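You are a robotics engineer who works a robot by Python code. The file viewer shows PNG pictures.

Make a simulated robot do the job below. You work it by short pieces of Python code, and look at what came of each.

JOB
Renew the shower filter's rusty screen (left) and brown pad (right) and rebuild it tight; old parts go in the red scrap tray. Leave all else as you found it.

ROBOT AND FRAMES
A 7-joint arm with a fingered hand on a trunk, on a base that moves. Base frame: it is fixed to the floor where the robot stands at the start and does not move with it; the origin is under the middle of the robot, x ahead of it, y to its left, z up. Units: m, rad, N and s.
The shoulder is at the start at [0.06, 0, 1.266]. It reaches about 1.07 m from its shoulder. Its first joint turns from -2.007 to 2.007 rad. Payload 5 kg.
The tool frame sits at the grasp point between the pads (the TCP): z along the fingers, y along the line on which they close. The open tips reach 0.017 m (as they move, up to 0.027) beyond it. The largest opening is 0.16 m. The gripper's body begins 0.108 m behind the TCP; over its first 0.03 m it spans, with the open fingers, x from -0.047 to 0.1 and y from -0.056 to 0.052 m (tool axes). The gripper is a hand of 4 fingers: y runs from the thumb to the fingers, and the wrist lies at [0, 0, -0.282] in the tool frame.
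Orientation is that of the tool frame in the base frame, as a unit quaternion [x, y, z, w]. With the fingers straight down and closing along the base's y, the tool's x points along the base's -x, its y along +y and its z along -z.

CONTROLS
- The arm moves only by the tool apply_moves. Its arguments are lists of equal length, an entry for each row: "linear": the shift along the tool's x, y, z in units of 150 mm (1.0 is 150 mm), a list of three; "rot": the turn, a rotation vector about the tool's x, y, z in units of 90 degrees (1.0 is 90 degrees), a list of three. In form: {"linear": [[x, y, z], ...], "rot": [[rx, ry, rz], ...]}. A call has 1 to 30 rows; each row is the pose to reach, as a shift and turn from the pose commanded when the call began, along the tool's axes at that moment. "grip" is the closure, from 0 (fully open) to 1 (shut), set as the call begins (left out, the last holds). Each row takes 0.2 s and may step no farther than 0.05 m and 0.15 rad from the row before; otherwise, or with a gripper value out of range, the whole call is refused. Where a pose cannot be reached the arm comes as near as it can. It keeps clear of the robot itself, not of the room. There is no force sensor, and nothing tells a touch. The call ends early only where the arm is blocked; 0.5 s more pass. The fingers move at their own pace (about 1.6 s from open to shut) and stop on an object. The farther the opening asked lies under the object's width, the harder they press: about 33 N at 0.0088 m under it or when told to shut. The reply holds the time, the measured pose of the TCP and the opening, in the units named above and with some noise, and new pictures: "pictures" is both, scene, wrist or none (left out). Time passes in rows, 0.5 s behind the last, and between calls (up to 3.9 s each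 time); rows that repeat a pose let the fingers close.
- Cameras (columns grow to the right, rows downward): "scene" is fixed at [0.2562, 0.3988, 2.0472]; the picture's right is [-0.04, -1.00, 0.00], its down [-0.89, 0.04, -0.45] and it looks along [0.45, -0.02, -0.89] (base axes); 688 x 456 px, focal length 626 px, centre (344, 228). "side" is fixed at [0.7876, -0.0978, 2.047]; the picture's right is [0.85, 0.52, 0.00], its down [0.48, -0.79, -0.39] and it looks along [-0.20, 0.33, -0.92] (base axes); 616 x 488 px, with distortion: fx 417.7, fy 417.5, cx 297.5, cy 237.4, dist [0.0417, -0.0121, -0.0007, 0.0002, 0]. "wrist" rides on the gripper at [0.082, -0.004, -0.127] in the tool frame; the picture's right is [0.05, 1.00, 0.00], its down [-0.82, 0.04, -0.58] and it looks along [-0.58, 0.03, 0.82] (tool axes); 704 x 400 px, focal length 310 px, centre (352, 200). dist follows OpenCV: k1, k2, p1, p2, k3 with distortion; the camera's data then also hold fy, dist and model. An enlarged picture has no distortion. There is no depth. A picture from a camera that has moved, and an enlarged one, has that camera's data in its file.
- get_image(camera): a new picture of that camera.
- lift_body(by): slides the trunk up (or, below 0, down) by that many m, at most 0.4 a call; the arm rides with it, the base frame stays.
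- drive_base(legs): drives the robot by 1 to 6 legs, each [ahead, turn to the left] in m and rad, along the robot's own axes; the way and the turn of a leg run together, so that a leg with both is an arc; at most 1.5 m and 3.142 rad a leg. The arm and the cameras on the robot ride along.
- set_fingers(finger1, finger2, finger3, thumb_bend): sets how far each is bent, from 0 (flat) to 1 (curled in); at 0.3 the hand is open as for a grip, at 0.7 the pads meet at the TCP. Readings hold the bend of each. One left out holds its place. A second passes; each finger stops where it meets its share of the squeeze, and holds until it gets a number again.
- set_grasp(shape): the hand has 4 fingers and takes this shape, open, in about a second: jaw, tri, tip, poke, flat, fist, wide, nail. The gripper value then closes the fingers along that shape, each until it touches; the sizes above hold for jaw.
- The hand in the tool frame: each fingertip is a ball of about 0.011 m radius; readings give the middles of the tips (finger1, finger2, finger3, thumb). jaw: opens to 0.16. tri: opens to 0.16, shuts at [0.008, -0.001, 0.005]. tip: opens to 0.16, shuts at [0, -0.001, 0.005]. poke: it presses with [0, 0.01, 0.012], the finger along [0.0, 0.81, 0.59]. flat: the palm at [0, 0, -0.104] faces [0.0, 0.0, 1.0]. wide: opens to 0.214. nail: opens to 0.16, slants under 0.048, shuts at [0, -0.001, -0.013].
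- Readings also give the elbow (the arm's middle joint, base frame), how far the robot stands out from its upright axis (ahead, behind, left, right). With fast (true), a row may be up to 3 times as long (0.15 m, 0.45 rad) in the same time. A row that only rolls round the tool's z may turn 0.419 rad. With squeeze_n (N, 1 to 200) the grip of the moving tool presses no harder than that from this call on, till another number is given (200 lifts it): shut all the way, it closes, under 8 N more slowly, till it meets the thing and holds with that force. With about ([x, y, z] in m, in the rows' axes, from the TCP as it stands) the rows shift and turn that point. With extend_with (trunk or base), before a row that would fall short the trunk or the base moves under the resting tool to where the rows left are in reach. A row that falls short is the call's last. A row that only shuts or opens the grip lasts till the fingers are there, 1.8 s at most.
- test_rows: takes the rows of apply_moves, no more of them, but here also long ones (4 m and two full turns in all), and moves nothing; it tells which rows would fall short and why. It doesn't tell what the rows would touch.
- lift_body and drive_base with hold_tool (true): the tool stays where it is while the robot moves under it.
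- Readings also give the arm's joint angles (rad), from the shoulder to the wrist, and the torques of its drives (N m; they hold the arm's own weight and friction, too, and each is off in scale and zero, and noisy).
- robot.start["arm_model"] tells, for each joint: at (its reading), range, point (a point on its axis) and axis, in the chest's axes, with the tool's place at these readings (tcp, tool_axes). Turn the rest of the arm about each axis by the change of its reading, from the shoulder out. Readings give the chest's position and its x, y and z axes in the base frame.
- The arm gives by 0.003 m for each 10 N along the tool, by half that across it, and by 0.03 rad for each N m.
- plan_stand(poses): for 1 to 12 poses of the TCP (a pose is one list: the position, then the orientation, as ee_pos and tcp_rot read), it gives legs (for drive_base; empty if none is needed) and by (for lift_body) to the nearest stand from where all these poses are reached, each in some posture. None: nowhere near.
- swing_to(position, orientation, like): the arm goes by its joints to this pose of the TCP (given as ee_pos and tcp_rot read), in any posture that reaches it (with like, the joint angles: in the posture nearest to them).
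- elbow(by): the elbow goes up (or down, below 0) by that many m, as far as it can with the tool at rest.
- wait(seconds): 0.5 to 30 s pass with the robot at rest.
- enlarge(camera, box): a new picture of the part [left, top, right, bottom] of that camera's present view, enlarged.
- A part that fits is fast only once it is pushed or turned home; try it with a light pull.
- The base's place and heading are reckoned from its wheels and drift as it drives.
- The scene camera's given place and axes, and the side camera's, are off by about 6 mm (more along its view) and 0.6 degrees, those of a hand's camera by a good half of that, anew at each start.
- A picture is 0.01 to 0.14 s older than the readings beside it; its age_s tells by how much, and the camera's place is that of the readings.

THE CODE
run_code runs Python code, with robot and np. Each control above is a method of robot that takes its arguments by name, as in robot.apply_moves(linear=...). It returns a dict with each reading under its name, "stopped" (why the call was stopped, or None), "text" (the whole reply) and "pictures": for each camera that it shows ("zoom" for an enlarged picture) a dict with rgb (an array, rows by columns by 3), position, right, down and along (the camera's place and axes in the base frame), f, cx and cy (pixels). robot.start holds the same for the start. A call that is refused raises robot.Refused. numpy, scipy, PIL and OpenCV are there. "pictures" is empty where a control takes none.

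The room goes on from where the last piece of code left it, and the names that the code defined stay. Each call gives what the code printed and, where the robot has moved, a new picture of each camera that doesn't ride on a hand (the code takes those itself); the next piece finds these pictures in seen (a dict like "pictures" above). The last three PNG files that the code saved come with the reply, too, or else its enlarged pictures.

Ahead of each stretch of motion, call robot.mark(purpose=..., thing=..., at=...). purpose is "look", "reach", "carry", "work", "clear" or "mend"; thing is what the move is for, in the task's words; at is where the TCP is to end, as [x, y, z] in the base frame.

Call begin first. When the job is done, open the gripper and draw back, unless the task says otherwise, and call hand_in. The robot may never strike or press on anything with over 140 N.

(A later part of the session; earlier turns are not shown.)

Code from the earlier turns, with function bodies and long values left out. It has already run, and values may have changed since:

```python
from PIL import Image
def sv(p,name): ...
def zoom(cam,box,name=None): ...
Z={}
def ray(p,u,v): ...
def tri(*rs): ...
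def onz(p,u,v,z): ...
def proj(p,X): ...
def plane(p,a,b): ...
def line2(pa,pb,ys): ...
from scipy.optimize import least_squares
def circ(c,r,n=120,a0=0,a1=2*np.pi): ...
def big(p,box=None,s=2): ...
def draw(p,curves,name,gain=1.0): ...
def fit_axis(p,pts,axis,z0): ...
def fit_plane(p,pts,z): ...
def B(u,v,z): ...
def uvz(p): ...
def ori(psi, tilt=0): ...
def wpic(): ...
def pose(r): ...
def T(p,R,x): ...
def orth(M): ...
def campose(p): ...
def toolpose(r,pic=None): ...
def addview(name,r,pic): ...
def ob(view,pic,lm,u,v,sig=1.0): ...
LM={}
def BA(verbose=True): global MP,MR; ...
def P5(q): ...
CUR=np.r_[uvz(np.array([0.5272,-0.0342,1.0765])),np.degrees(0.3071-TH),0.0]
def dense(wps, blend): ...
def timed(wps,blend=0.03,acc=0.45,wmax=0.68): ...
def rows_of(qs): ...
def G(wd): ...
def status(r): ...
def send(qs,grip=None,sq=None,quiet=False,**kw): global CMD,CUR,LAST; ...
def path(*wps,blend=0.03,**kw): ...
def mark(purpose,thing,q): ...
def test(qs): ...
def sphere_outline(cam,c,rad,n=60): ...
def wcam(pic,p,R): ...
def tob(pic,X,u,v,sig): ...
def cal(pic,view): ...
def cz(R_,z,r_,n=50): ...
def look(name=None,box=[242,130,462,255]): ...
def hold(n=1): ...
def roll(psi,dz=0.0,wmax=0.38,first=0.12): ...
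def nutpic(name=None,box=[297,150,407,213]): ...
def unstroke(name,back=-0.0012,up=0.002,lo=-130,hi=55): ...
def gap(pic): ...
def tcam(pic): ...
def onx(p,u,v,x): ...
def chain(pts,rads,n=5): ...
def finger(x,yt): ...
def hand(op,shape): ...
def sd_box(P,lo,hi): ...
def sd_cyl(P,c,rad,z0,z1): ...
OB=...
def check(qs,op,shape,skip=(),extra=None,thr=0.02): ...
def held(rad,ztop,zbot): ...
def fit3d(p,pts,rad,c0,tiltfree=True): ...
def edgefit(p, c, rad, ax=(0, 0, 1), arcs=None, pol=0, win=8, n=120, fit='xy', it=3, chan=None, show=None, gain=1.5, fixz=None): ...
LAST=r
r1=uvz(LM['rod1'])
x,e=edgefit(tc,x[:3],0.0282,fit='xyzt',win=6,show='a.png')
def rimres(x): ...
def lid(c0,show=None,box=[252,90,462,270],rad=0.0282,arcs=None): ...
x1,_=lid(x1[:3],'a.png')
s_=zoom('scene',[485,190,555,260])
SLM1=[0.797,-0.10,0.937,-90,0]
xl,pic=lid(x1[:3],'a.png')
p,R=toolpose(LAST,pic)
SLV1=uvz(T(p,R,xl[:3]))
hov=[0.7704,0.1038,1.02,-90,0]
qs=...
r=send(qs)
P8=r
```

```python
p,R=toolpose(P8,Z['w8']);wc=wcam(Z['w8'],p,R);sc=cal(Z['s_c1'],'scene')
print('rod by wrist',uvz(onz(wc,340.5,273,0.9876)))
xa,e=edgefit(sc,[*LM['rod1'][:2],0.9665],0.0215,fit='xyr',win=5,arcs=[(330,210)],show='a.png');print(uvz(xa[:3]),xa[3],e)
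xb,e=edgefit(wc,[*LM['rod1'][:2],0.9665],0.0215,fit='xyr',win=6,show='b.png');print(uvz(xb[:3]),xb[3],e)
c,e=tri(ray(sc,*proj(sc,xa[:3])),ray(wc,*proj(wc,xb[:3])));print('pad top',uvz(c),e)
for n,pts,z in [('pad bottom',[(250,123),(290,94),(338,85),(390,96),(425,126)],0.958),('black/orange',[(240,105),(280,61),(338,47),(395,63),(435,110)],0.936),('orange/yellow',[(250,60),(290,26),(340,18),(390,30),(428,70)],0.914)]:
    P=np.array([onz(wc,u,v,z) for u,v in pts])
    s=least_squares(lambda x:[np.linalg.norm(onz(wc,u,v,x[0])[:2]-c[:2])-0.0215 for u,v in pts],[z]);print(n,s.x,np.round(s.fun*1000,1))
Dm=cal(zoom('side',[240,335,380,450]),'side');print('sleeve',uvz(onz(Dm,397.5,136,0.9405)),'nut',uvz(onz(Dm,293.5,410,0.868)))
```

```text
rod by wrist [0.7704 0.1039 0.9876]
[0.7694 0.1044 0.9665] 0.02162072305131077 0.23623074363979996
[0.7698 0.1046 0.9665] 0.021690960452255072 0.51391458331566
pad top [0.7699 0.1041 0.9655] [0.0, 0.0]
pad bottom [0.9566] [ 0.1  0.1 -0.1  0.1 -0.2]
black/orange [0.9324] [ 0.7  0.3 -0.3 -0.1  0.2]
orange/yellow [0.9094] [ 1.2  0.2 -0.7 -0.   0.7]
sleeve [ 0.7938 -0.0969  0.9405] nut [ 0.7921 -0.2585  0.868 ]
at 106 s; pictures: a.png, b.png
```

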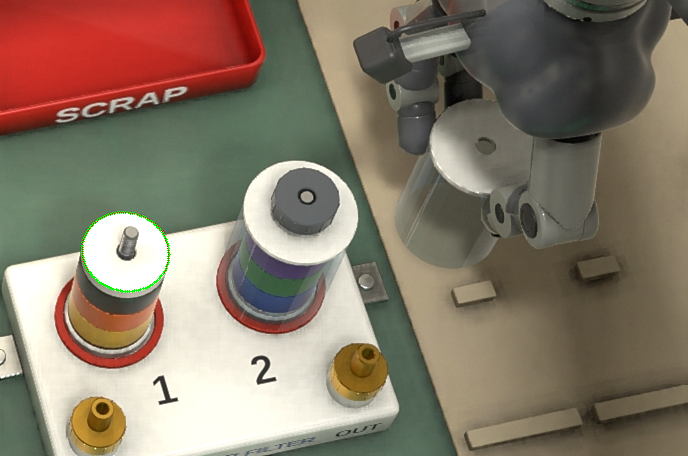

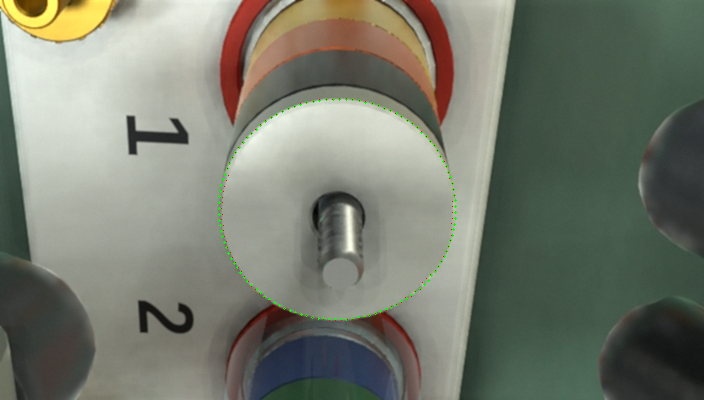

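```python
q0=[0.7706,0.104,0.9692,-90,0]
r=send(path((q0,0.08)),grip=G(0.058))
def disc(c0,rad=0.0216,show=None,box=[272,110,442,240],arcs=None,win=14,pol=0,gain=1.5,fit='xyzt'):
    pic=zoom('wrist',box);tc=tcam(pic)
    x,e=edgefit(tc,c0,rad,fit='xyz' if 'z' in fit else 'xy',win=win,pol=pol,arcs=arcs)
    x,e=edgefit(tc,x[:3],rad,fit=fit,win=5,show=show,gain=gain,arcs=arcs,pol=pol);print('disc in tool',x,round(e,2));return x,pic
xd,_=disc([0,0,0.0025],show='a.png')
mark('work','white pad of the left filter column',q0)
r=send(hold(1),grip=G(0.035),sq=6);print(r['fingertips'])
xd,_=disc(xd[:3],show='b.png',arcs=[(30,150),(210,330)])
```

```text
t 106.9 uvz [0.7707 0.1036 0.9678] err mm [ 0.1 -0.4 -1.4] rot err mrad [2. 1. 1.] w 0.0576 stop None
   j [-0.014, 0.574, -0.026, 1.686, -0.255, 1.03, -0.162] tq [0.02, -26.91, -0.99, -10.82, 0.17, -0.06, -0.01] elbow [0.444 0.064 1.47 ] tips [0.0003, 0.0403, 0.0055] [-0.0001, -0.0405, 0.0041]
disc in tool [ 0.0009 -0.0003  0.0024  0.0216 -0.0221  0.001 ] 0.52
t 108.4 uvz [0.7703 0.1036 0.968 ] err mm [-0.3 -0.4 -1.2] rot err mrad [2. 1. 1.] w 0.0383 stop None
   j [-0.014, 0.574, -0.026, 1.686, -0.253, 1.03, -0.162] tq [-0.37, -26.93, -1.0, -11.24, 0.02, -0.32, -0.02] elbow [0.443 0.066 1.47 ] tips [0.0001, 0.0308, 0.0061] [0.0002, -0.031, 0.0044]
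[[0.0303, 0.0273, 0.0047], [0.0001, 0.0308, 0.0061], [-0.0299, 0.0258, 0.0053], [0.0002, -0.031, 0.0044]]
disc in tool [ 0.0015  0.0012  0.0011  0.0216 -0.0037 -0.0153] 0.24
at 108 s; pictures: scene, side, a.png, b.png
```

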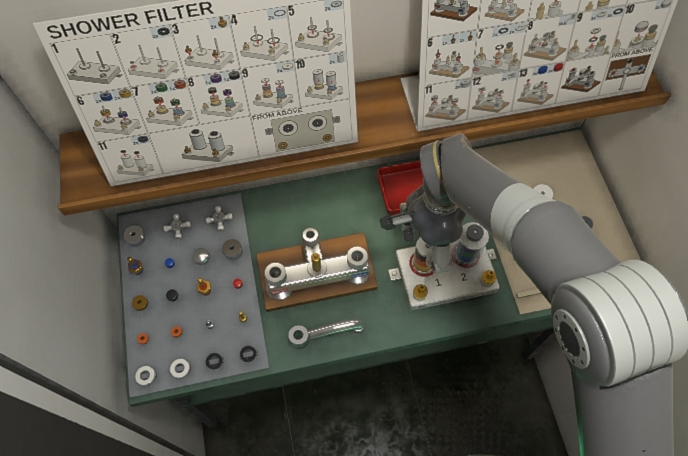

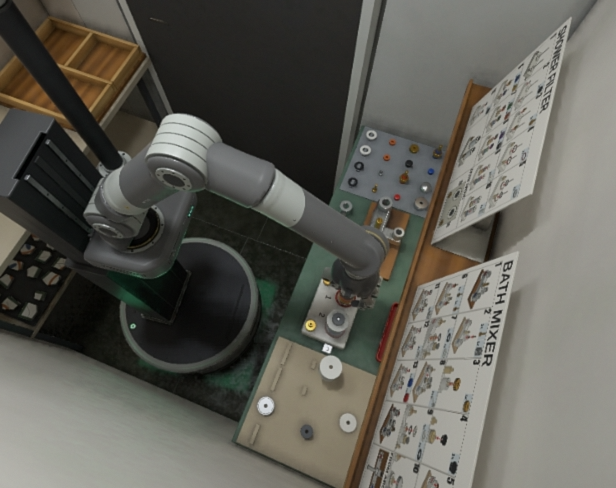

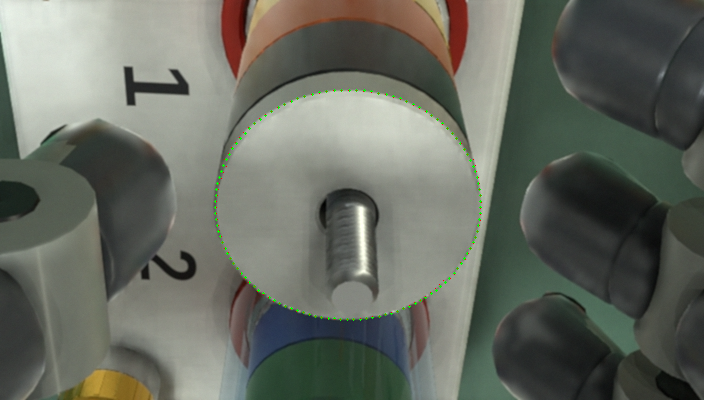

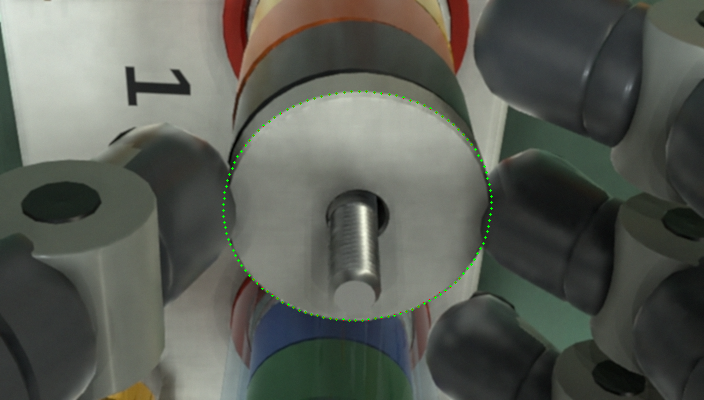

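```python
PADM=[0.6717,-0.165,0.8715,-90,0]
mark('carry','white pad of the left filter column',PADM)
r=send(path(([0.7697,0.104,0.972,-90,0],0.03,0.001),([0.7697,0.104,1.012,-90,0],0.06)));print(r['fingertips'])
xd,_=disc(xd[:3],show='a.png',arcs=[(30,150),(210,330)])
```

```text
t 109.8 uvz [0.7685 0.1034 1.0095] err mm [-1.2 -0.6 -2.5] rot err mrad [ 1. -2.  1.] w 0.0378 stop None
   j [-0.019, 0.513, -0.03, 1.663, -0.284, 1.127, -0.19] tq [-0.7, -25.08, -0.85, -11.82, -0.04, 0.07, -0.03] elbow [0.425 0.062 1.483] tips [0.0001, 0.0308, 0.0061] [0.0002, -0.031, 0.0044]
[[0.0303, 0.0273, 0.0047], [0.0001, 0.0308, 0.0061], [-0.03, 0.0245, 0.005], [0.0002, -0.031, 0.0044]]
disc in tool [ 0.0006  0.0016  0.0028  0.0216 -0.0255 -0.0136] 0.27
at 110 s; pictures: scene, side, a.png
```

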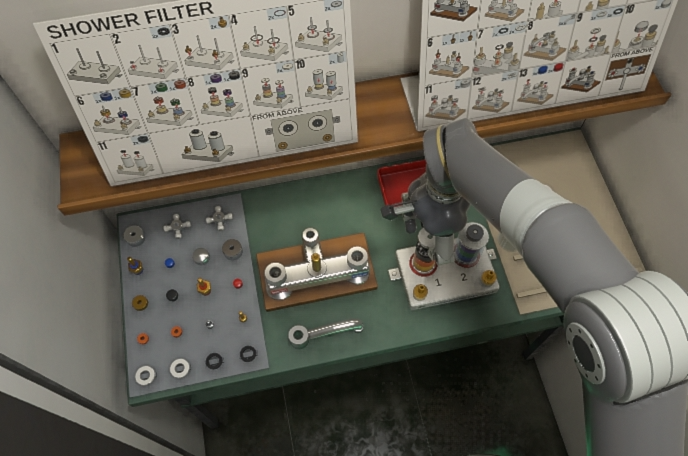

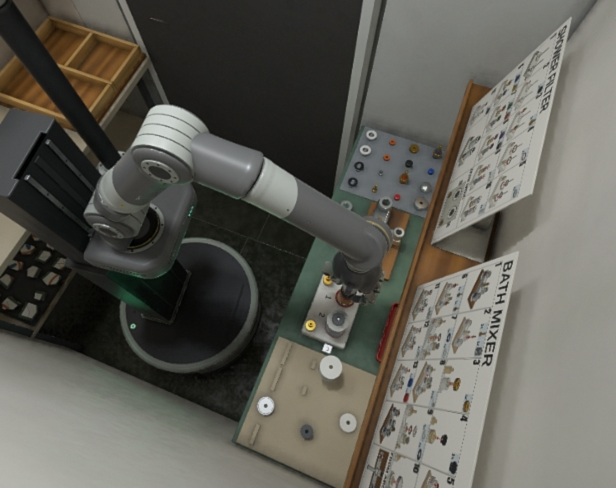

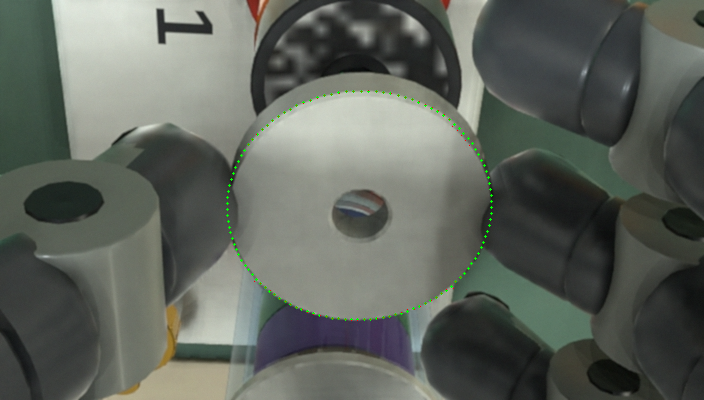

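```python
PADM=[0.6705,-0.167,0.8735,-90,0]
OB['nut1']=('c',[0.7921,-0.2585],0.0165,0.85,0.869)
qs=path(([0.76,0.09,1.025,-90,0],0.12,0.015),([0.685,-0.06,1.02,-90,0],0.2,0.06),([0.6705,-0.167,0.93,-90,0],0.2,0.04),([0.6705,-0.167,0.885,-90,0],0.12,0.001),(PADM,0.04))
check(qs,0.04,'jaw',extra=held(0.0216,0.002,0.011))
r=send(qs);print(r['fingertips'])
xd,pic=disc(xd[:3],show='a.png',arcs=[(30,150),(210,330)],box=[252,60,462,260]);p,R=toolpose(LAST,pic);print(uvz(T(p,R,xd[:3])))
wc=wcam(pic,p,R);draw(wc,[np.array([B(u_,v_,0.859) for u_ in (0.6673,0.6762) for v_ in np.linspace(-0.2,-0.07,40)])],'b.png',1.5)
```

```text
clear mm {'mat': (4.5, [0.0, 0.031, 0.006]), 'rod2': (18.9, [-0.03, 0.031, 0.006]), 'nut2': (17.8, [0.0, 0.031, 0.006]), 'newscr': (19.8, [-0.03, 0.031, 0.006]), 'rfront': (3.5, [0.022, 0.0, 0.011])}
t 112.9 uvz [ 0.6714 -0.1656  0.8724] err mm [ 0.9  1.4 -1.1] rot err mrad [-2. -1.  1.] w 0.0376 stop None
   j [0.449, 0.616, -0.098, 1.939, -0.075, 0.682, -0.654] tq [-0.61, -25.82, -1.29, -8.0, 0.15, -0.05, 0.01] elbow [ 0.444 -0.057  1.458] tips [0.0001, 0.0308, 0.0061] [0.0002, -0.031, 0.0044]
[[0.0303, 0.0273, 0.0047], [0.0001, 0.0308, 0.0061], [-0.03, 0.0245, 0.005], [0.0002, -0.031, 0.0044]]
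disc in tool [ 0.0039  0.0013 -0.      0.0216 -0.1144 -0.005 ] 0.27
[ 0.672  -0.1624  0.8725]
at 113 s; pictures: scene, side, a.png, b.png
```

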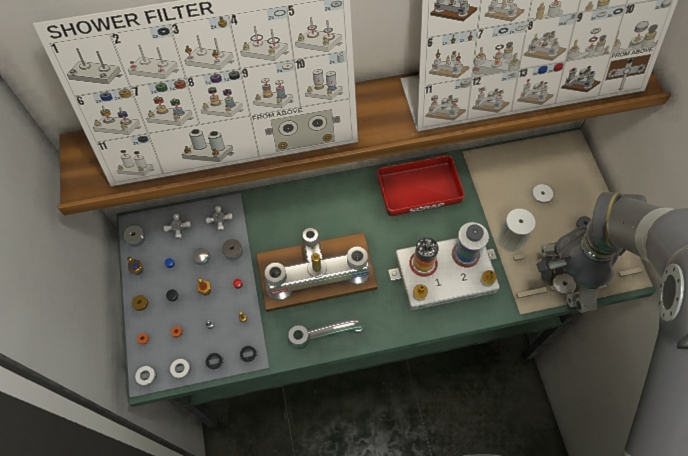

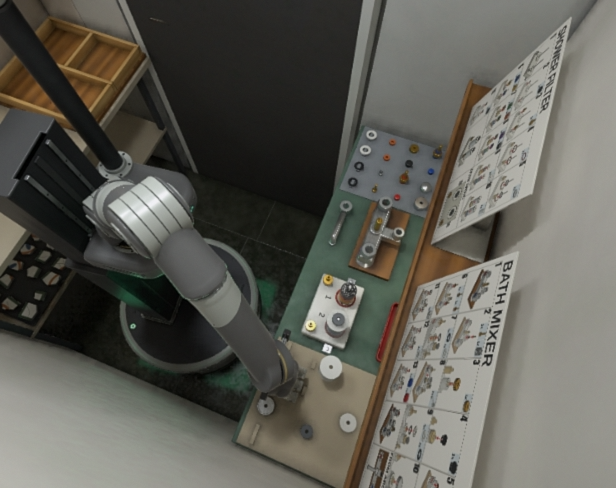

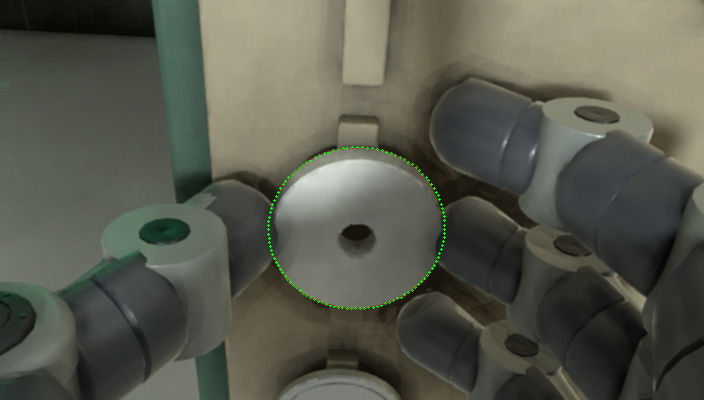

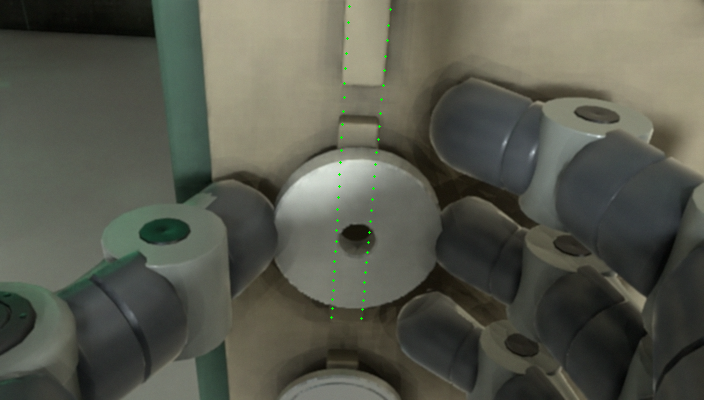

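```python
Z['s_blk']=zoom('scene',[395,218,465,288],'c.png')
mark('clear','white pad of the left filter column',[0.6705,-0.167,0.92])
r=send(hold(1),grip=G(0.058))
pic=zoom('wrist',[252,60,462,260],'a.png')
OB['pad1']=('c',[0.6725,-0.166],0.022,0.859,0.869);OB['col1']=('c',r1,0.022,0.88,0.958)
q0=[0.7698,0.104,0.953,-90,0]
qs=path(([0.6705,-0.167,0.93,-90,0],0.12,0.03),([0.685,-0.06,1.025,-90,0],0.2,0.06),([0.7698,0.104,1.03,-90,0],0.2,0.025),([0.7698,0.104,0.99,-90,0],0.1,0.001),(q0,0.07))
check(qs,0.058,'jaw')
mark('reach','black cartridge',q0)
r=send(qs)
xd,_=disc([0,0,-0.005],show='b.png',rad=0.0218,gain=2.0)
```

```text
t 114.1 uvz [ 0.6716 -0.1656  0.8725] err mm [ 1.1  1.4 -1. ] rot err mrad [-2. -1.  1.] w 0.0586 stop None
   j [0.449, 0.616, -0.098, 1.939, -0.075, 0.682, -0.654] tq [-0.64, -24.54, -1.57, -8.53, 0.07, 0.09, -0.03] elbow [ 0.444 -0.057  1.458] tips [0.0001, 0.0431, 0.0059] [0.0004, -0.041, 0.0038]
clear mm {'mat': (3.8, [0.0, 0.04, 0.007]), 'col1': (6.4, [0.0, 0.04, 0.007]), 'pad1': (5.0, [0.0, 0.04, 0.007])}
t 117.8 uvz [0.7673 0.1053 0.9535] err mm [-2.5  1.3  0.5] rot err mrad [-2. -1.  1.] w 0.058 stop None
   j [-0.021, 0.593, -0.026, 1.698, -0.246, 0.991, -0.143] tq [-0.48, -27.1, -0.91, -10.06, 0.08, -0.1, 0.01] elbow [0.449 0.066 1.466] tips [0.0001, 0.0398, 0.007] [0.0004, -0.041, 0.0038]
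disc in tool [-0.0007  0.0022 -0.0041  0.0218  0.0064 -0.0002] 0.28
at 118 s; pictures: scene, side, c.png, a.png, b.png
```

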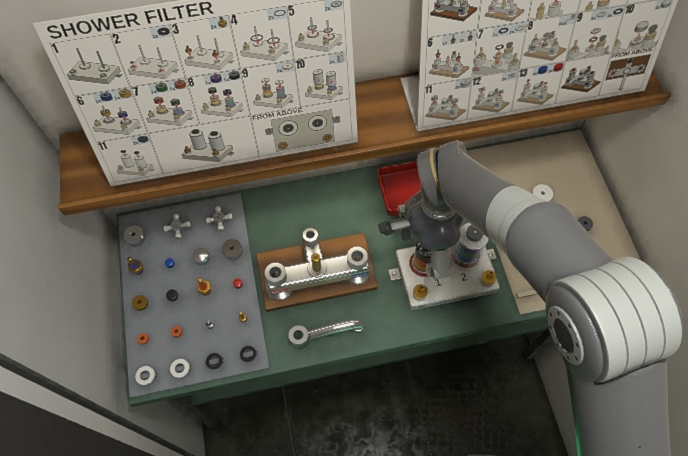

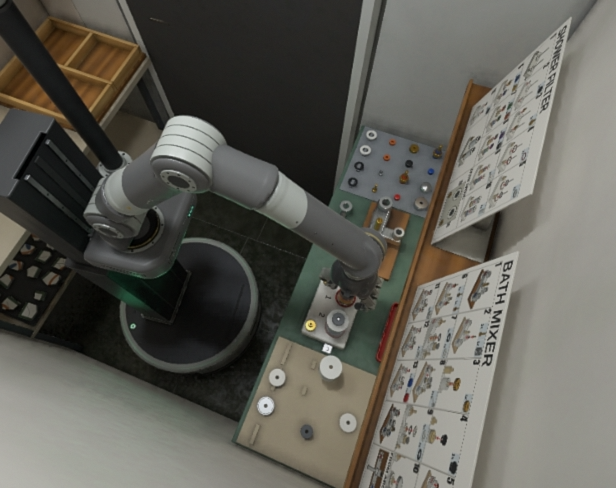

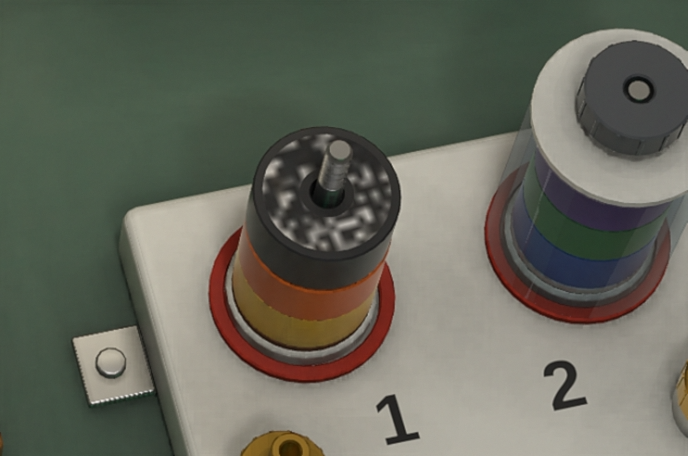

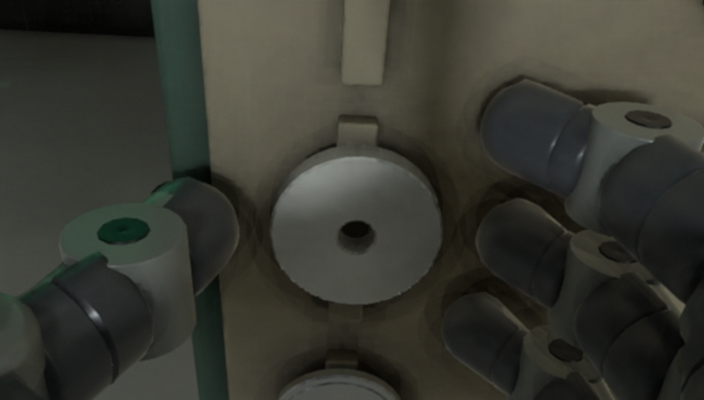

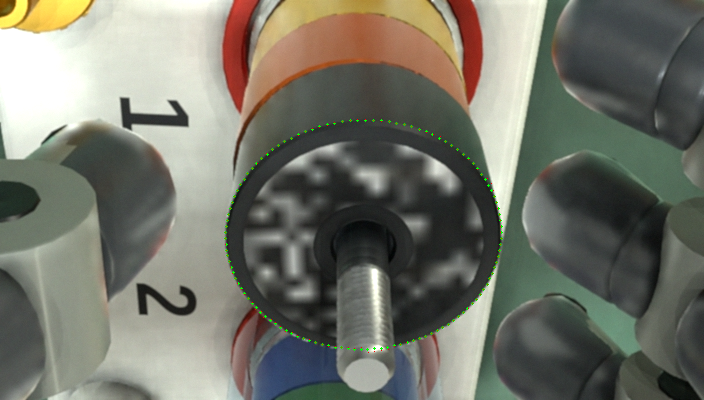

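```python
STK=[0.794,-0.195]
mark('carry','black cartridge',[*STK,0.8733])
r=send(hold(1),grip=G(0.035),sq=8);print(r['fingertips'])
xd,_=disc(xd[:3],show='a.png',rad=0.0218,gain=2.0,arcs=[(30,150),(210,330)])
r=send(path(([0.7698,0.104,1.022,-90,0],0.07)));print(r['fingertips'])
xd,_=disc(xd[:3],show='b.png',rad=0.0218,gain=2.0,arcs=[(30,150),(210,330)])
```

```text
t 119.3 uvz [0.7675 0.1054 0.9532] err mm [-2.3  1.4  0.2] rot err mrad [-2. -1.  1.] w 0.0377 stop None
   j [-0.021, 0.593, -0.026, 1.7, -0.246, 0.99, -0.141] tq [-0.25, -27.25, -1.0, -10.83, -0.01, 0.04, -0.04] elbow [0.449 0.066 1.466] tips [-0.0005, 0.033, 0.0064] [0.0003, -0.0293, 0.0037]
[[0.0298, 0.0266, 0.0063], [-0.0005, 0.033, 0.0064], [-0.0297, 0.0267, 0.0049], [0.0003, -0.0293, 0.0037]]
disc in tool [-0.0008  0.0025 -0.005   0.0218  0.0085 -0.0054] 0.33
t 121.0 uvz [0.7681 0.1048 1.0206] err mm [-1.7  0.8 -1.4] rot err mrad [-2. -1.  1.] w 0.0362 stop None
   j [-0.024, 0.501, -0.031, 1.655, -0.298, 1.155, -0.194] tq [-0.6, -25.53, -1.32, -11.68, -0.09, 0.12, -0.1] elbow [0.422 0.065 1.486] tips [0.0006, 0.0318, 0.0071] [0.0002, -0.031, 0.004]
[[0.0306, 0.0258, 0.006], [0.0006, 0.0318, 0.0071], [-0.0297, 0.026, 0.0056], [0.0002, -0.031, 0.004]]
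disc in tool [-0.0008  0.0019 -0.0043  0.0218  0.0131 -0.0122] 0.26
at 121 s; pictures: scene, side, a.png, b.png
```

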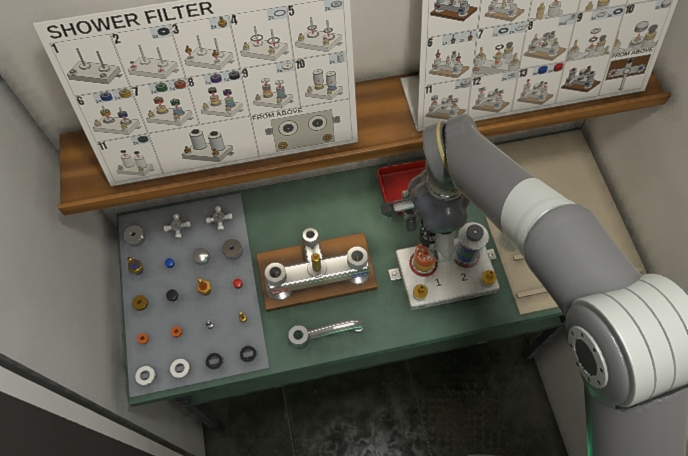

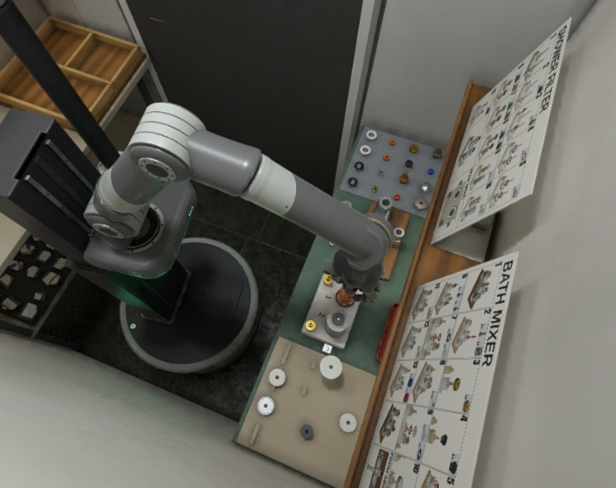

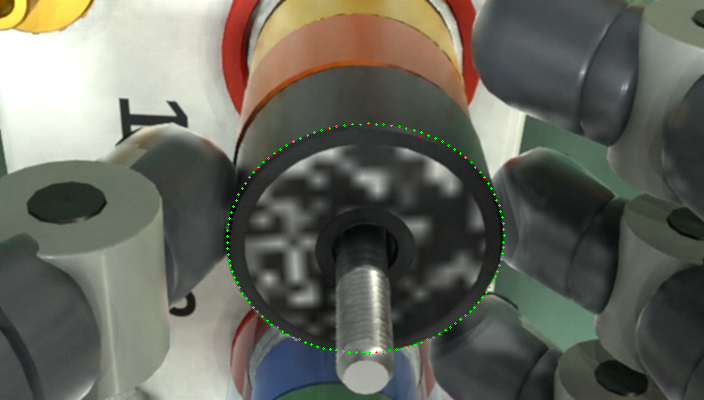

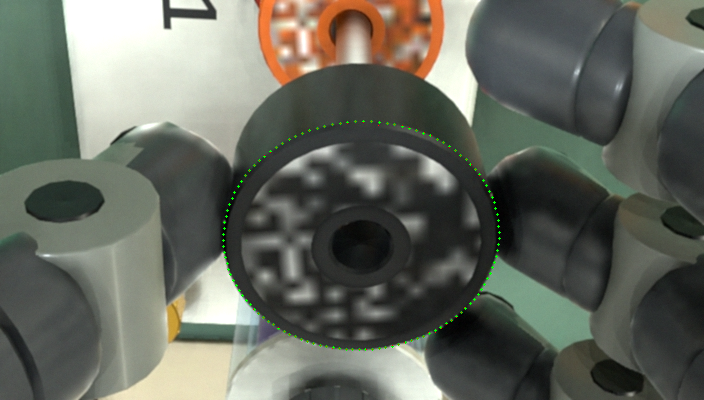

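```python
def to_mat(uv,z,zc=1.03,slow=0.012,mid=None):
    pre=[([CUR[0],CUR[1],zc,-90,0],0.08,0.008)] if CUR[2]<zc-0.004 else []
    return path(*pre,([uv[0]-0.01,uv[1]+0.01,zc,-90,0],0.2,0.05),([uv[0],uv[1],z+0.04,-90,0],0.15,0.02),([uv[0],uv[1],z+slow,-90,0],0.1,0.001),([uv[0],uv[1],z,-90,0],0.04))
def to_rod(uv,z,zc=1.03,zs=None):
    zs=min(CUR[2]+0.04,zc) if zs is None else zs
    return path(([CUR[0],CUR[1],zs,-90,0],0.12,0.015),([CUR[0]-0.008,CUR[1]+0.005,zc,-90,0],0.2,0.04),([uv[0],uv[1],zc,-90,0],0.2,0.022),([uv[0],uv[1],z+0.015,-90,0],0.12,0.001),([uv[0],uv[1],z,-90,0],0.06))
qs=to_mat([0.7925,-0.195],0.8735);check(qs,0.04,'jaw',extra=held(0.0218,-0.004,0.018))
r=send(qs)
mark('clear','black cartridge',[*STK,0.92])
r=send(hold(1),grip=G(0.058))
xd,pic=disc([0,0.002,-0.003],show='a.png',rad=0.0218,gain=2.0);p,R=toolpose(LAST,pic);BLK=uvz(T(p,R,xd[:3]));print('black at',BLK)
OB['stack']=('c',BLK,0.022,0.85,0.876);OB['col1']=('c',r1,0.022,0.88,0.936)
q0=[0.7698,0.104,0.9325,-90,0]
qs=to_rod(q0[:2],q0[2]);check(qs,0.058,'jaw')
mark('reach','orange cartridge',q0)
r=send(qs)
xd,_=disc([0,0.001,-0.004],show='b.png',rad=0.0218,gain=1.5)
```

```text
clear mm {'mat': (3.5, [0.022, 0.0, 0.018]), 'newpad': (19.6, [0.0, 0.049, -0.013]), 'rs2': (6.1, [0.0, -0.032, 0.004]), 'nut1': (18.4, [-0.03, 0.031, 0.006])}
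t 124.5 uvz [ 0.7922 -0.1962  0.8728] err mm [-0.3 -1.2 -0.7] rot err mrad [-2. -4.  1.] w 0.0363 stop None
   j [0.443, 0.845, -0.082, 1.478, -0.169, 0.956, -0.674] tq [-0.16, -29.36, -1.46, -8.84, 0.05, -0.03, -0.02] elbow [ 0.503 -0.071  1.395] tips [0.0006, 0.0318, 0.0071] [0.0002, -0.031, 0.004]
t 126.0 uvz [ 0.7924 -0.1952  0.8727] err mm [-0.1 -0.2 -0.8] rot err mrad [-2. -1.  1.] w 0.0591 stop None
   j [0.443, 0.845, -0.082, 1.48, -0.169, 0.955, -0.674] tq [-0.63, -30.2, -1.61, -10.54, 0.09, -0.08, -0.07] elbow [ 0.503 -0.071  1.395] tips [0.0003, 0.0438, 0.0056] [-0.0004, -0.0407, 0.0039]
disc in tool [-0.0005  0.0004 -0.0025  0.0218  0.0072  0.002 ] 0.25
black at [ 0.7916 -0.1962  0.8755]
clear mm {'mat': (3.8, [0.0, 0.04, 0.007]), 'col1': (6.4, [0.0, 0.04, 0.007]), 'in': (19.7, [0.0, -0.041, 0.004]), 'in2': (17.3, [0.0, -0.043, -0.002]), 'newpad': (15.1, [0.0, 0.048, -0.004]), 'rs2': (5.5, [0.0, -0.041, 0.004]), 'stack': (6.1, [0.0, -0.041, 0.004])}
t 130.0 uvz [0.7698 0.104  0.9304] err mm [ 0.  -0.  -2.1] rot err mrad [-3.  0.  1.] w 0.0577 stop None
   j [-0.023, 0.63, -0.03, 1.702, -0.229, 0.944, -0.133] tq [-0.28, -27.88, -1.03, -10.38, 0.05, -0.07, 0.06] elbow [0.459 0.068 1.456] tips [0.0001, 0.04, 0.0056] [-0.0004, -0.0407, 0.0039]
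disc in tool [-0.0002 -0.0002 -0.0044  0.0218 -0.0029 -0.0009] 0.25
at 130 s; pictures: scene, side, a.png, b.png
```

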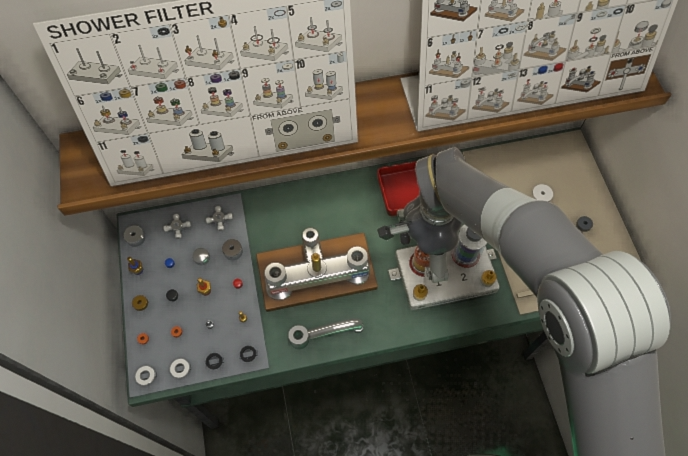

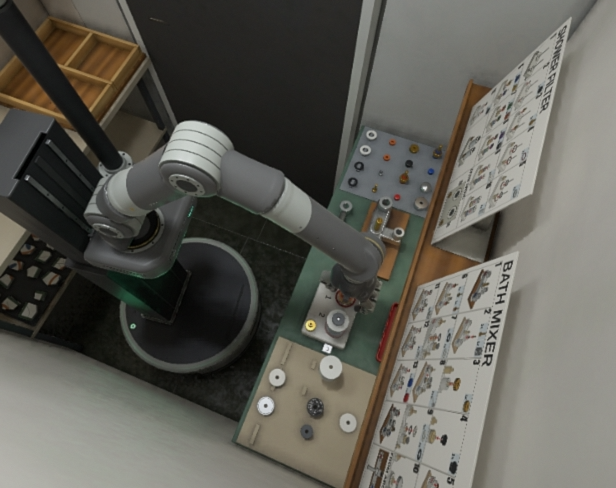

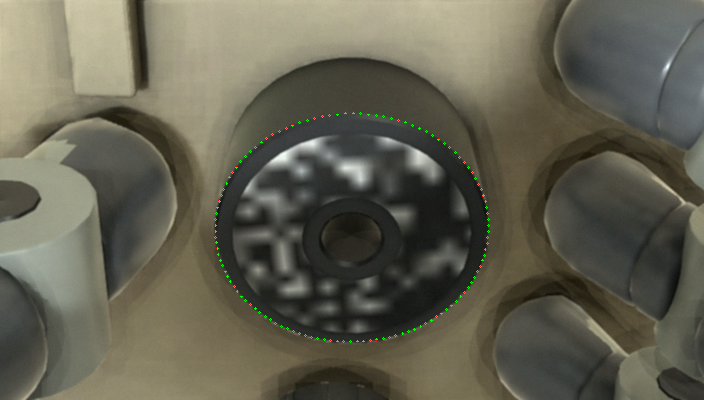

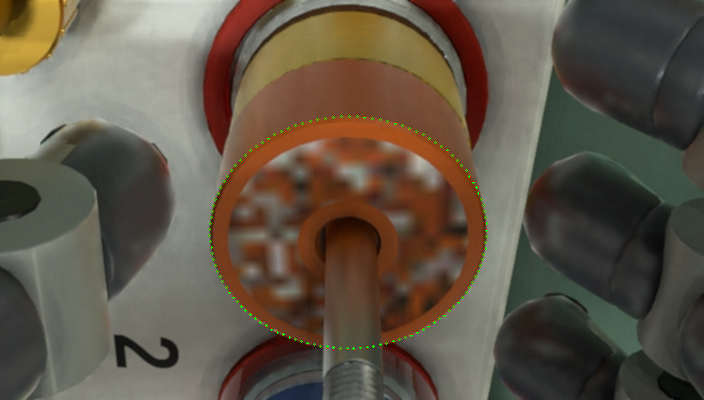

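```python
mark('carry','orange cartridge',[BLK[0],BLK[1],0.894])
r=send(hold(1),grip=G(0.035),sq=8);print(r['fingertips'])
xd,_=disc(xd[:3],show='a.png',rad=0.0218,arcs=[(30,150),(210,330)])
r=send(path(([0.769,0.104,0.937,-90,0],0.04,0.001),([0.769,0.104,1.022,-90,0],0.08)));print(r['fingertips'])
xd,_=disc(xd[:3],show='b.png',rad=0.0218,arcs=[(30,150),(210,330)])
assert abs(xd[2]+0.004)<0.003 and abs(xd[4])<0.08
OB['col1']=('c',r1,0.022,0.88,0.914)
z=BLK[2]+0.022+xd[2]+0.001
qs=to_mat([BLK[0]-xd[1]+0.0003,BLK[1]-xd[0]+0.0005],z);check(qs,0.04,'jaw',extra=held(0.0218,-0.004,0.018))
r=send(qs)
xd,pic=disc(xd[:3],show='c.png',rad=0.0218,arcs=[(30,150),(210,330)],box=[262,80,452,240]);p,R=toolpose(LAST,pic);print(uvz(T(p,R,xd[:3])))
```

```text
t 131.7 uvz [0.7702 0.1039 0.9315] err mm [ 0.4 -0.1 -1. ] rot err mrad [-2. -1.  1.] w 0.039 stop None
   j [-0.023, 0.63, -0.03, 1.703, -0.227, 0.942, -0.133] tq [-0.58, -28.18, -1.31, -12.12, 0.05, -0.49, -0.06] elbow [0.459 0.07  1.453] tips [0.0, 0.0318, 0.0063] [-0.0001, -0.0313, 0.0037]
[[0.0297, 0.0259, 0.0045], [0.0, 0.0318, 0.0063], [-0.0302, 0.0256, 0.0045], [-0.0001, -0.0313, 0.0037]]
disc in tool [-0.0004  0.0017 -0.0047  0.0218  0.0046 -0.0042] 0.26
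t 133.6 uvz [0.7673 0.1043 1.0207] err mm [-1.7  0.3 -1.3] rot err mrad [-2. -1.  1.] w 0.036 stop None
   j [-0.028, 0.501, -0.038, 1.656, -0.295, 1.154, -0.197] tq [0.03, -26.54, -1.22, -11.65, -0.12, 0.06, -0.06] elbow [0.423 0.064 1.483] tips [-0.0003, 0.033, 0.0075] [-0.0001, -0.0313, 0.0037]
[[0.03, 0.0266, 0.0069], [-0.0003, 0.033, 0.0075], [-0.0298, 0.0268, 0.0068], [-0.0001, -0.0313, 0.0037]]
disc in tool [ 0.0001  0.0021 -0.0042  0.0218  0.0204 -0.0073] 0.24
clear mm {'stack': (0.4, [0.019, 0.011, 0.018])}
t 137.0 uvz [ 0.79   -0.1955  0.8915] err mm [ 0.2  0.2 -2.9] rot err mrad [-2. -1. -1.] w 0.0368 stop None
   j [0.438, 0.81, -0.091, 1.487, -0.178, 0.991, -0.688] tq [-0.05, -30.12, -1.34, -9.94, 0.03, -0.08, -0.01] elbow [ 0.492 -0.066  1.405] tips [0.0, 0.0318, 0.0065] [0.0001, -0.0297, 0.0037]
disc in tool [-0.0004  0.002  -0.0045  0.0218 -0.017   0.0006] 0.25
[ 0.7915 -0.1967  0.8967]
at 137 s; pictures: scene, side, a.png, b.png, c.png
```

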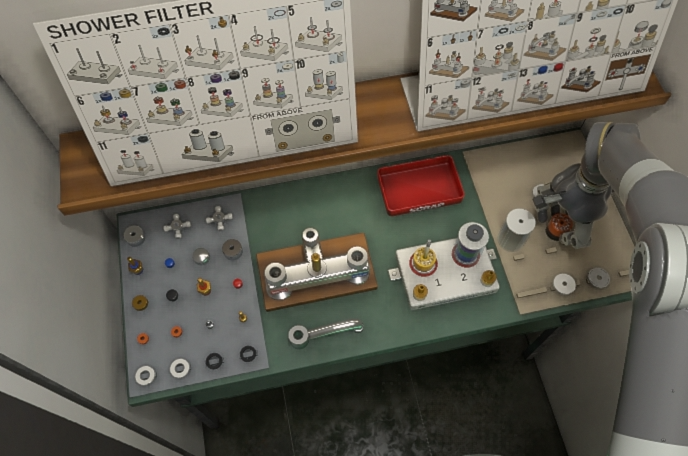

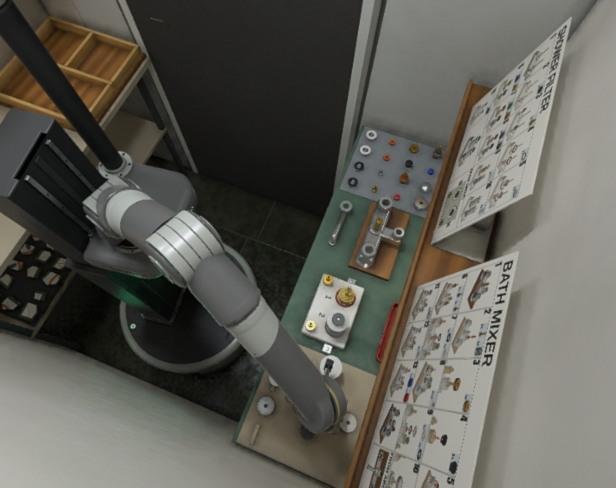

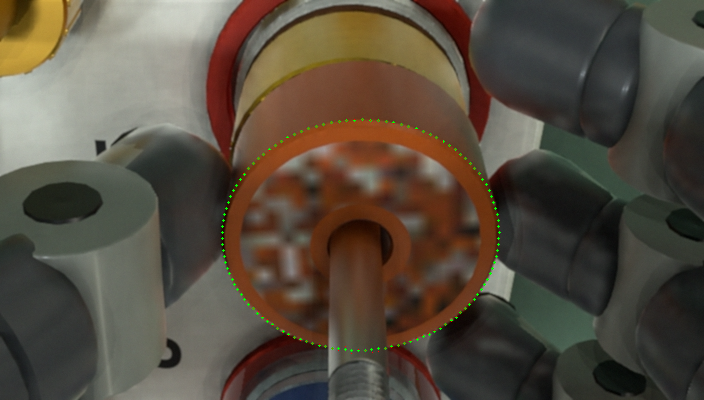

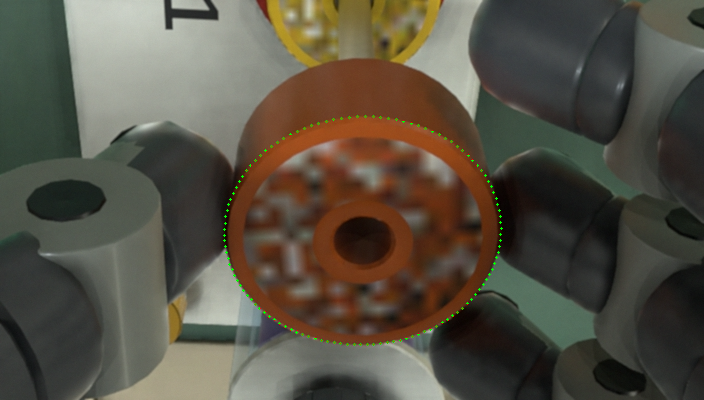

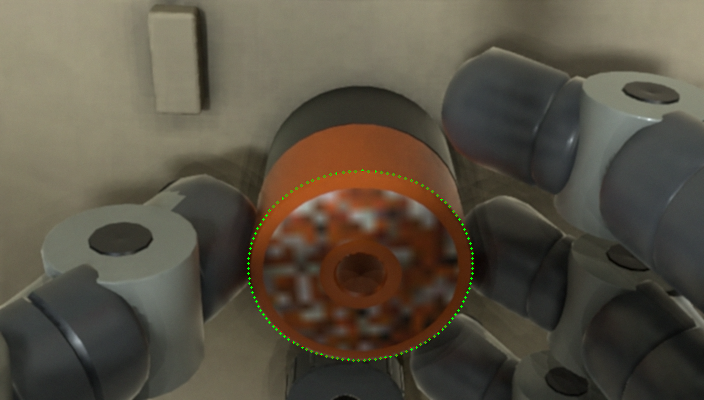

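```python
Z['s_yel']=zoom('scene',[395,225,465,295],'c.png')
mark('clear','orange cartridge',[BLK[0],BLK[1],0.94])
r=send(hold(1),grip=G(0.058))
xd,pic=disc([0,0.001,-0.004],show='a.png',rad=0.0218);p,R=toolpose(LAST,pic);ORG=uvz(T(p,R,xd[:3]));print('orange at',ORG)
OB['stack']=('c',ORG,0.022,0.85,0.898)
q0=[0.769,0.104,0.9105,-90,0]
qs=to_rod(q0[:2],q0[2]);check(qs,0.058,'jaw')
mark('reach','yellow cartridge',q0)
r=send(qs)
xd,_=disc([0,0.001,-0.004],show='b.png',rad=0.0218,gain=1.3)
```

```text
t 138.2 uvz [ 0.7898 -0.1955  0.8914] err mm [-0.   0.3 -3. ] rot err mrad [-2. -1. -1.] w 0.0574 stop None
   j [0.438, 0.81, -0.091, 1.487, -0.176, 0.99, -0.688] tq [-0.95, -30.93, -2.03, -10.76, 0.04, 0.03, -0.04] elbow [ 0.493 -0.067  1.405] tips [0.0005, 0.0401, 0.0069] [0.0005, -0.0412, 0.0042]
disc in tool [-0.0002  0.002  -0.0049  0.0218 -0.0071 -0.0012] 0.27
orange at [ 0.7913 -0.1964  0.8971]
clear mm {'base': (11.8, [0.0, 0.04, 0.007]), 'col1': (5.6, [0.0, 0.04, 0.007]), 'in': (8.2, [0.0, -0.043, -0.002]), 'in2': (10.2, [0.0, -0.048, -0.019]), 'stack': (5.6, [0.0, 0.04, 0.007])}
t 142.3 uvz [0.7679 0.1044 0.908 ] err mm [-1.1  0.4 -2.5] rot err mrad [-3.  0. -1.] w 0.0578 stop None
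   j [-0.024, 0.661, -0.031, 1.716, -0.208, 0.89, -0.119] tq [-0.14, -27.99, -0.63, -9.56, 0.06, -0.12, -0.13] elbow [0.471 0.068 1.445] tips [0.0005, 0.0401, 0.0069] [0.0005, -0.0412, 0.0042]
disc in tool [-0.0005  0.0029 -0.0053  0.0218  0.007   0.0024] 0.26
at 142 s; pictures: scene, side, c.png, a.png, b.png
```

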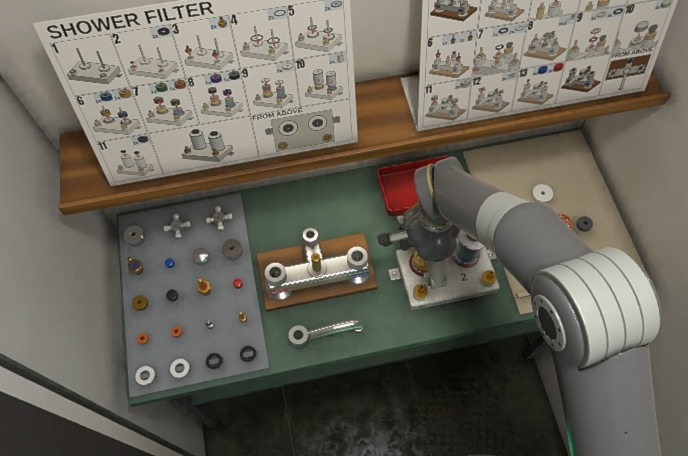

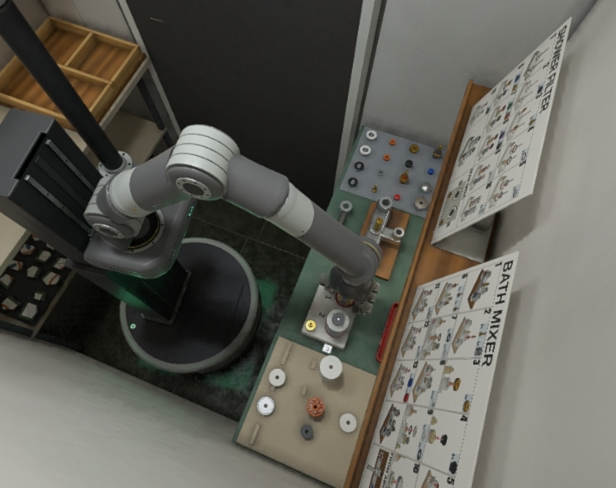

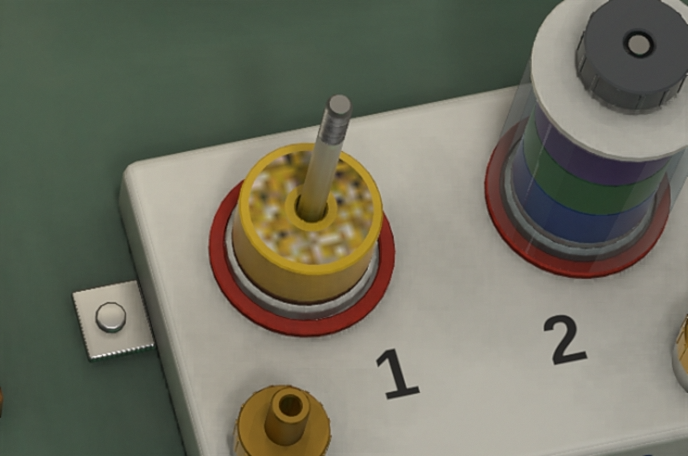

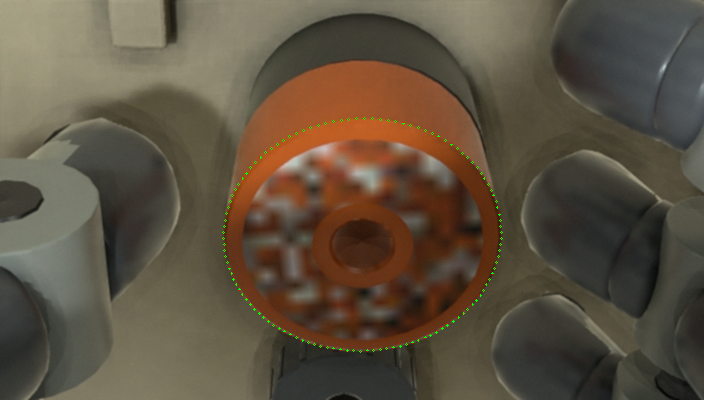

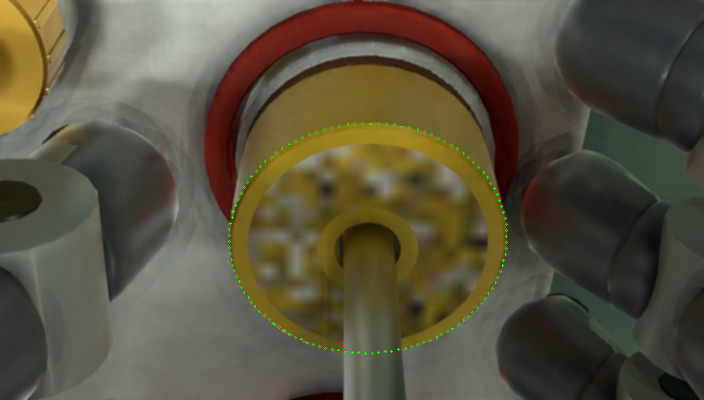

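```python
mark('carry','yellow cartridge',[ORG[0],ORG[1],0.915])
r=send(hold(1),grip=G(0.035),sq=8);print(r['fingertips'])
xd,_=disc(xd[:3],rad=0.0218,arcs=[(30,150),(210,330)])
r=send(path(([0.7697,0.104,0.915,-90,0],0.04,0.001),([0.7697,0.104,1.022,-90,0],0.08)));print(r['fingertips'])
xd,_=disc(xd[:3],show='a.png',rad=0.0218,arcs=[(30,150),(210,330)])
assert abs(xd[2]+0.005)<0.003 and abs(xd[4])<0.08
OB['col1']=('c',r1,0.023,0.88,0.892)
z=ORG[2]+0.022+xd[2]+0.0017
qs=to_mat([ORG[0]-xd[1]+0.0003,ORG[1]-xd[0]+0.0005],z);check(qs,0.04,'jaw',extra=held(0.0218,-0.005,0.017))
r=send(qs)
xd,pic=disc(xd[:3],show='b.png',rad=0.0218,arcs=[(30,150),(210,330)],box=[262,80,452,240]);p,R=toolpose(LAST,pic);print(uvz(T(p,R,xd[:3])))
Z['s_old']=zoom('scene',[395,228,455,288]);sv(big(Z['s_old'],(170,70,500,400),3),'c.png')
```

```text
t 143.8 uvz [0.768  0.1043 0.9082] err mm [-1.   0.3 -2.3] rot err mrad [-2. -1. -1.] w 0.0376 stop None
   j [-0.024, 0.661, -0.031, 1.717, -0.208, 0.888, -0.119] tq [-0.28, -27.94, -1.09, -10.16, 0.01, -0.1, 0.03] elbow [0.468 0.068 1.448] tips [0.0002, 0.0348, 0.0077] [-0.0003, -0.0294, 0.0025]
[[0.0301, 0.0272, 0.0054], [0.0002, 0.0348, 0.0077], [-0.0303, 0.0246, 0.0046], [-0.0003, -0.0294, 0.0025]]
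disc in tool [-0.0007  0.0038 -0.0049  0.0218 -0.0009 -0.0146] 0.3
t 145.8 uvz [0.769  0.1036 1.0207] err mm [-0.7 -0.4 -1.3] rot err mrad [-2. -1. -1.] w 0.0367 stop None
   j [-0.033, 0.501, -0.044, 1.655, -0.291, 1.154, -0.199] tq [-0.71, -25.4, -1.38, -12.21, 0.0, 0.17, 0.02] elbow [0.421 0.063 1.485] tips [0.0004, 0.0338, 0.0071] [-0.0006, -0.0302, 0.0048]
[[0.0301, 0.0272, 0.0054], [0.0004, 0.0338, 0.0071], [-0.0303, 0.0246, 0.0046], [-0.0006, -0.0302, 0.0048]]
disc in tool [-0.0002  0.0033 -0.0052  0.0218  0.0091 -0.0191] 0.25
clear mm {'stack': (0.6, [0.019, 0.011, 0.017])}
t 149.0 uvz [ 0.7875 -0.1966  0.9149] err mm [-0.8 -0.9 -0.7] rot err mrad [-2. -1. -1.] w 0.0367 stop None
   j [0.433, 0.77, -0.099, 1.494, -0.187, 1.028, -0.702] tq [-0.16, -30.43, -1.79, -10.42, 0.13, -0.03, 0.04] elbow [ 0.487 -0.061  1.417] tips [0.0004, 0.0338, 0.0071] [-0.0006, -0.0302, 0.0048]
disc in tool [-0.0009  0.0034 -0.0043  0.0218 -0.01   -0.0156] 0.23
[ 0.7907 -0.1968  0.9193]
at 149 s; pictures: scene, side, a.png, b.png, c.png
```

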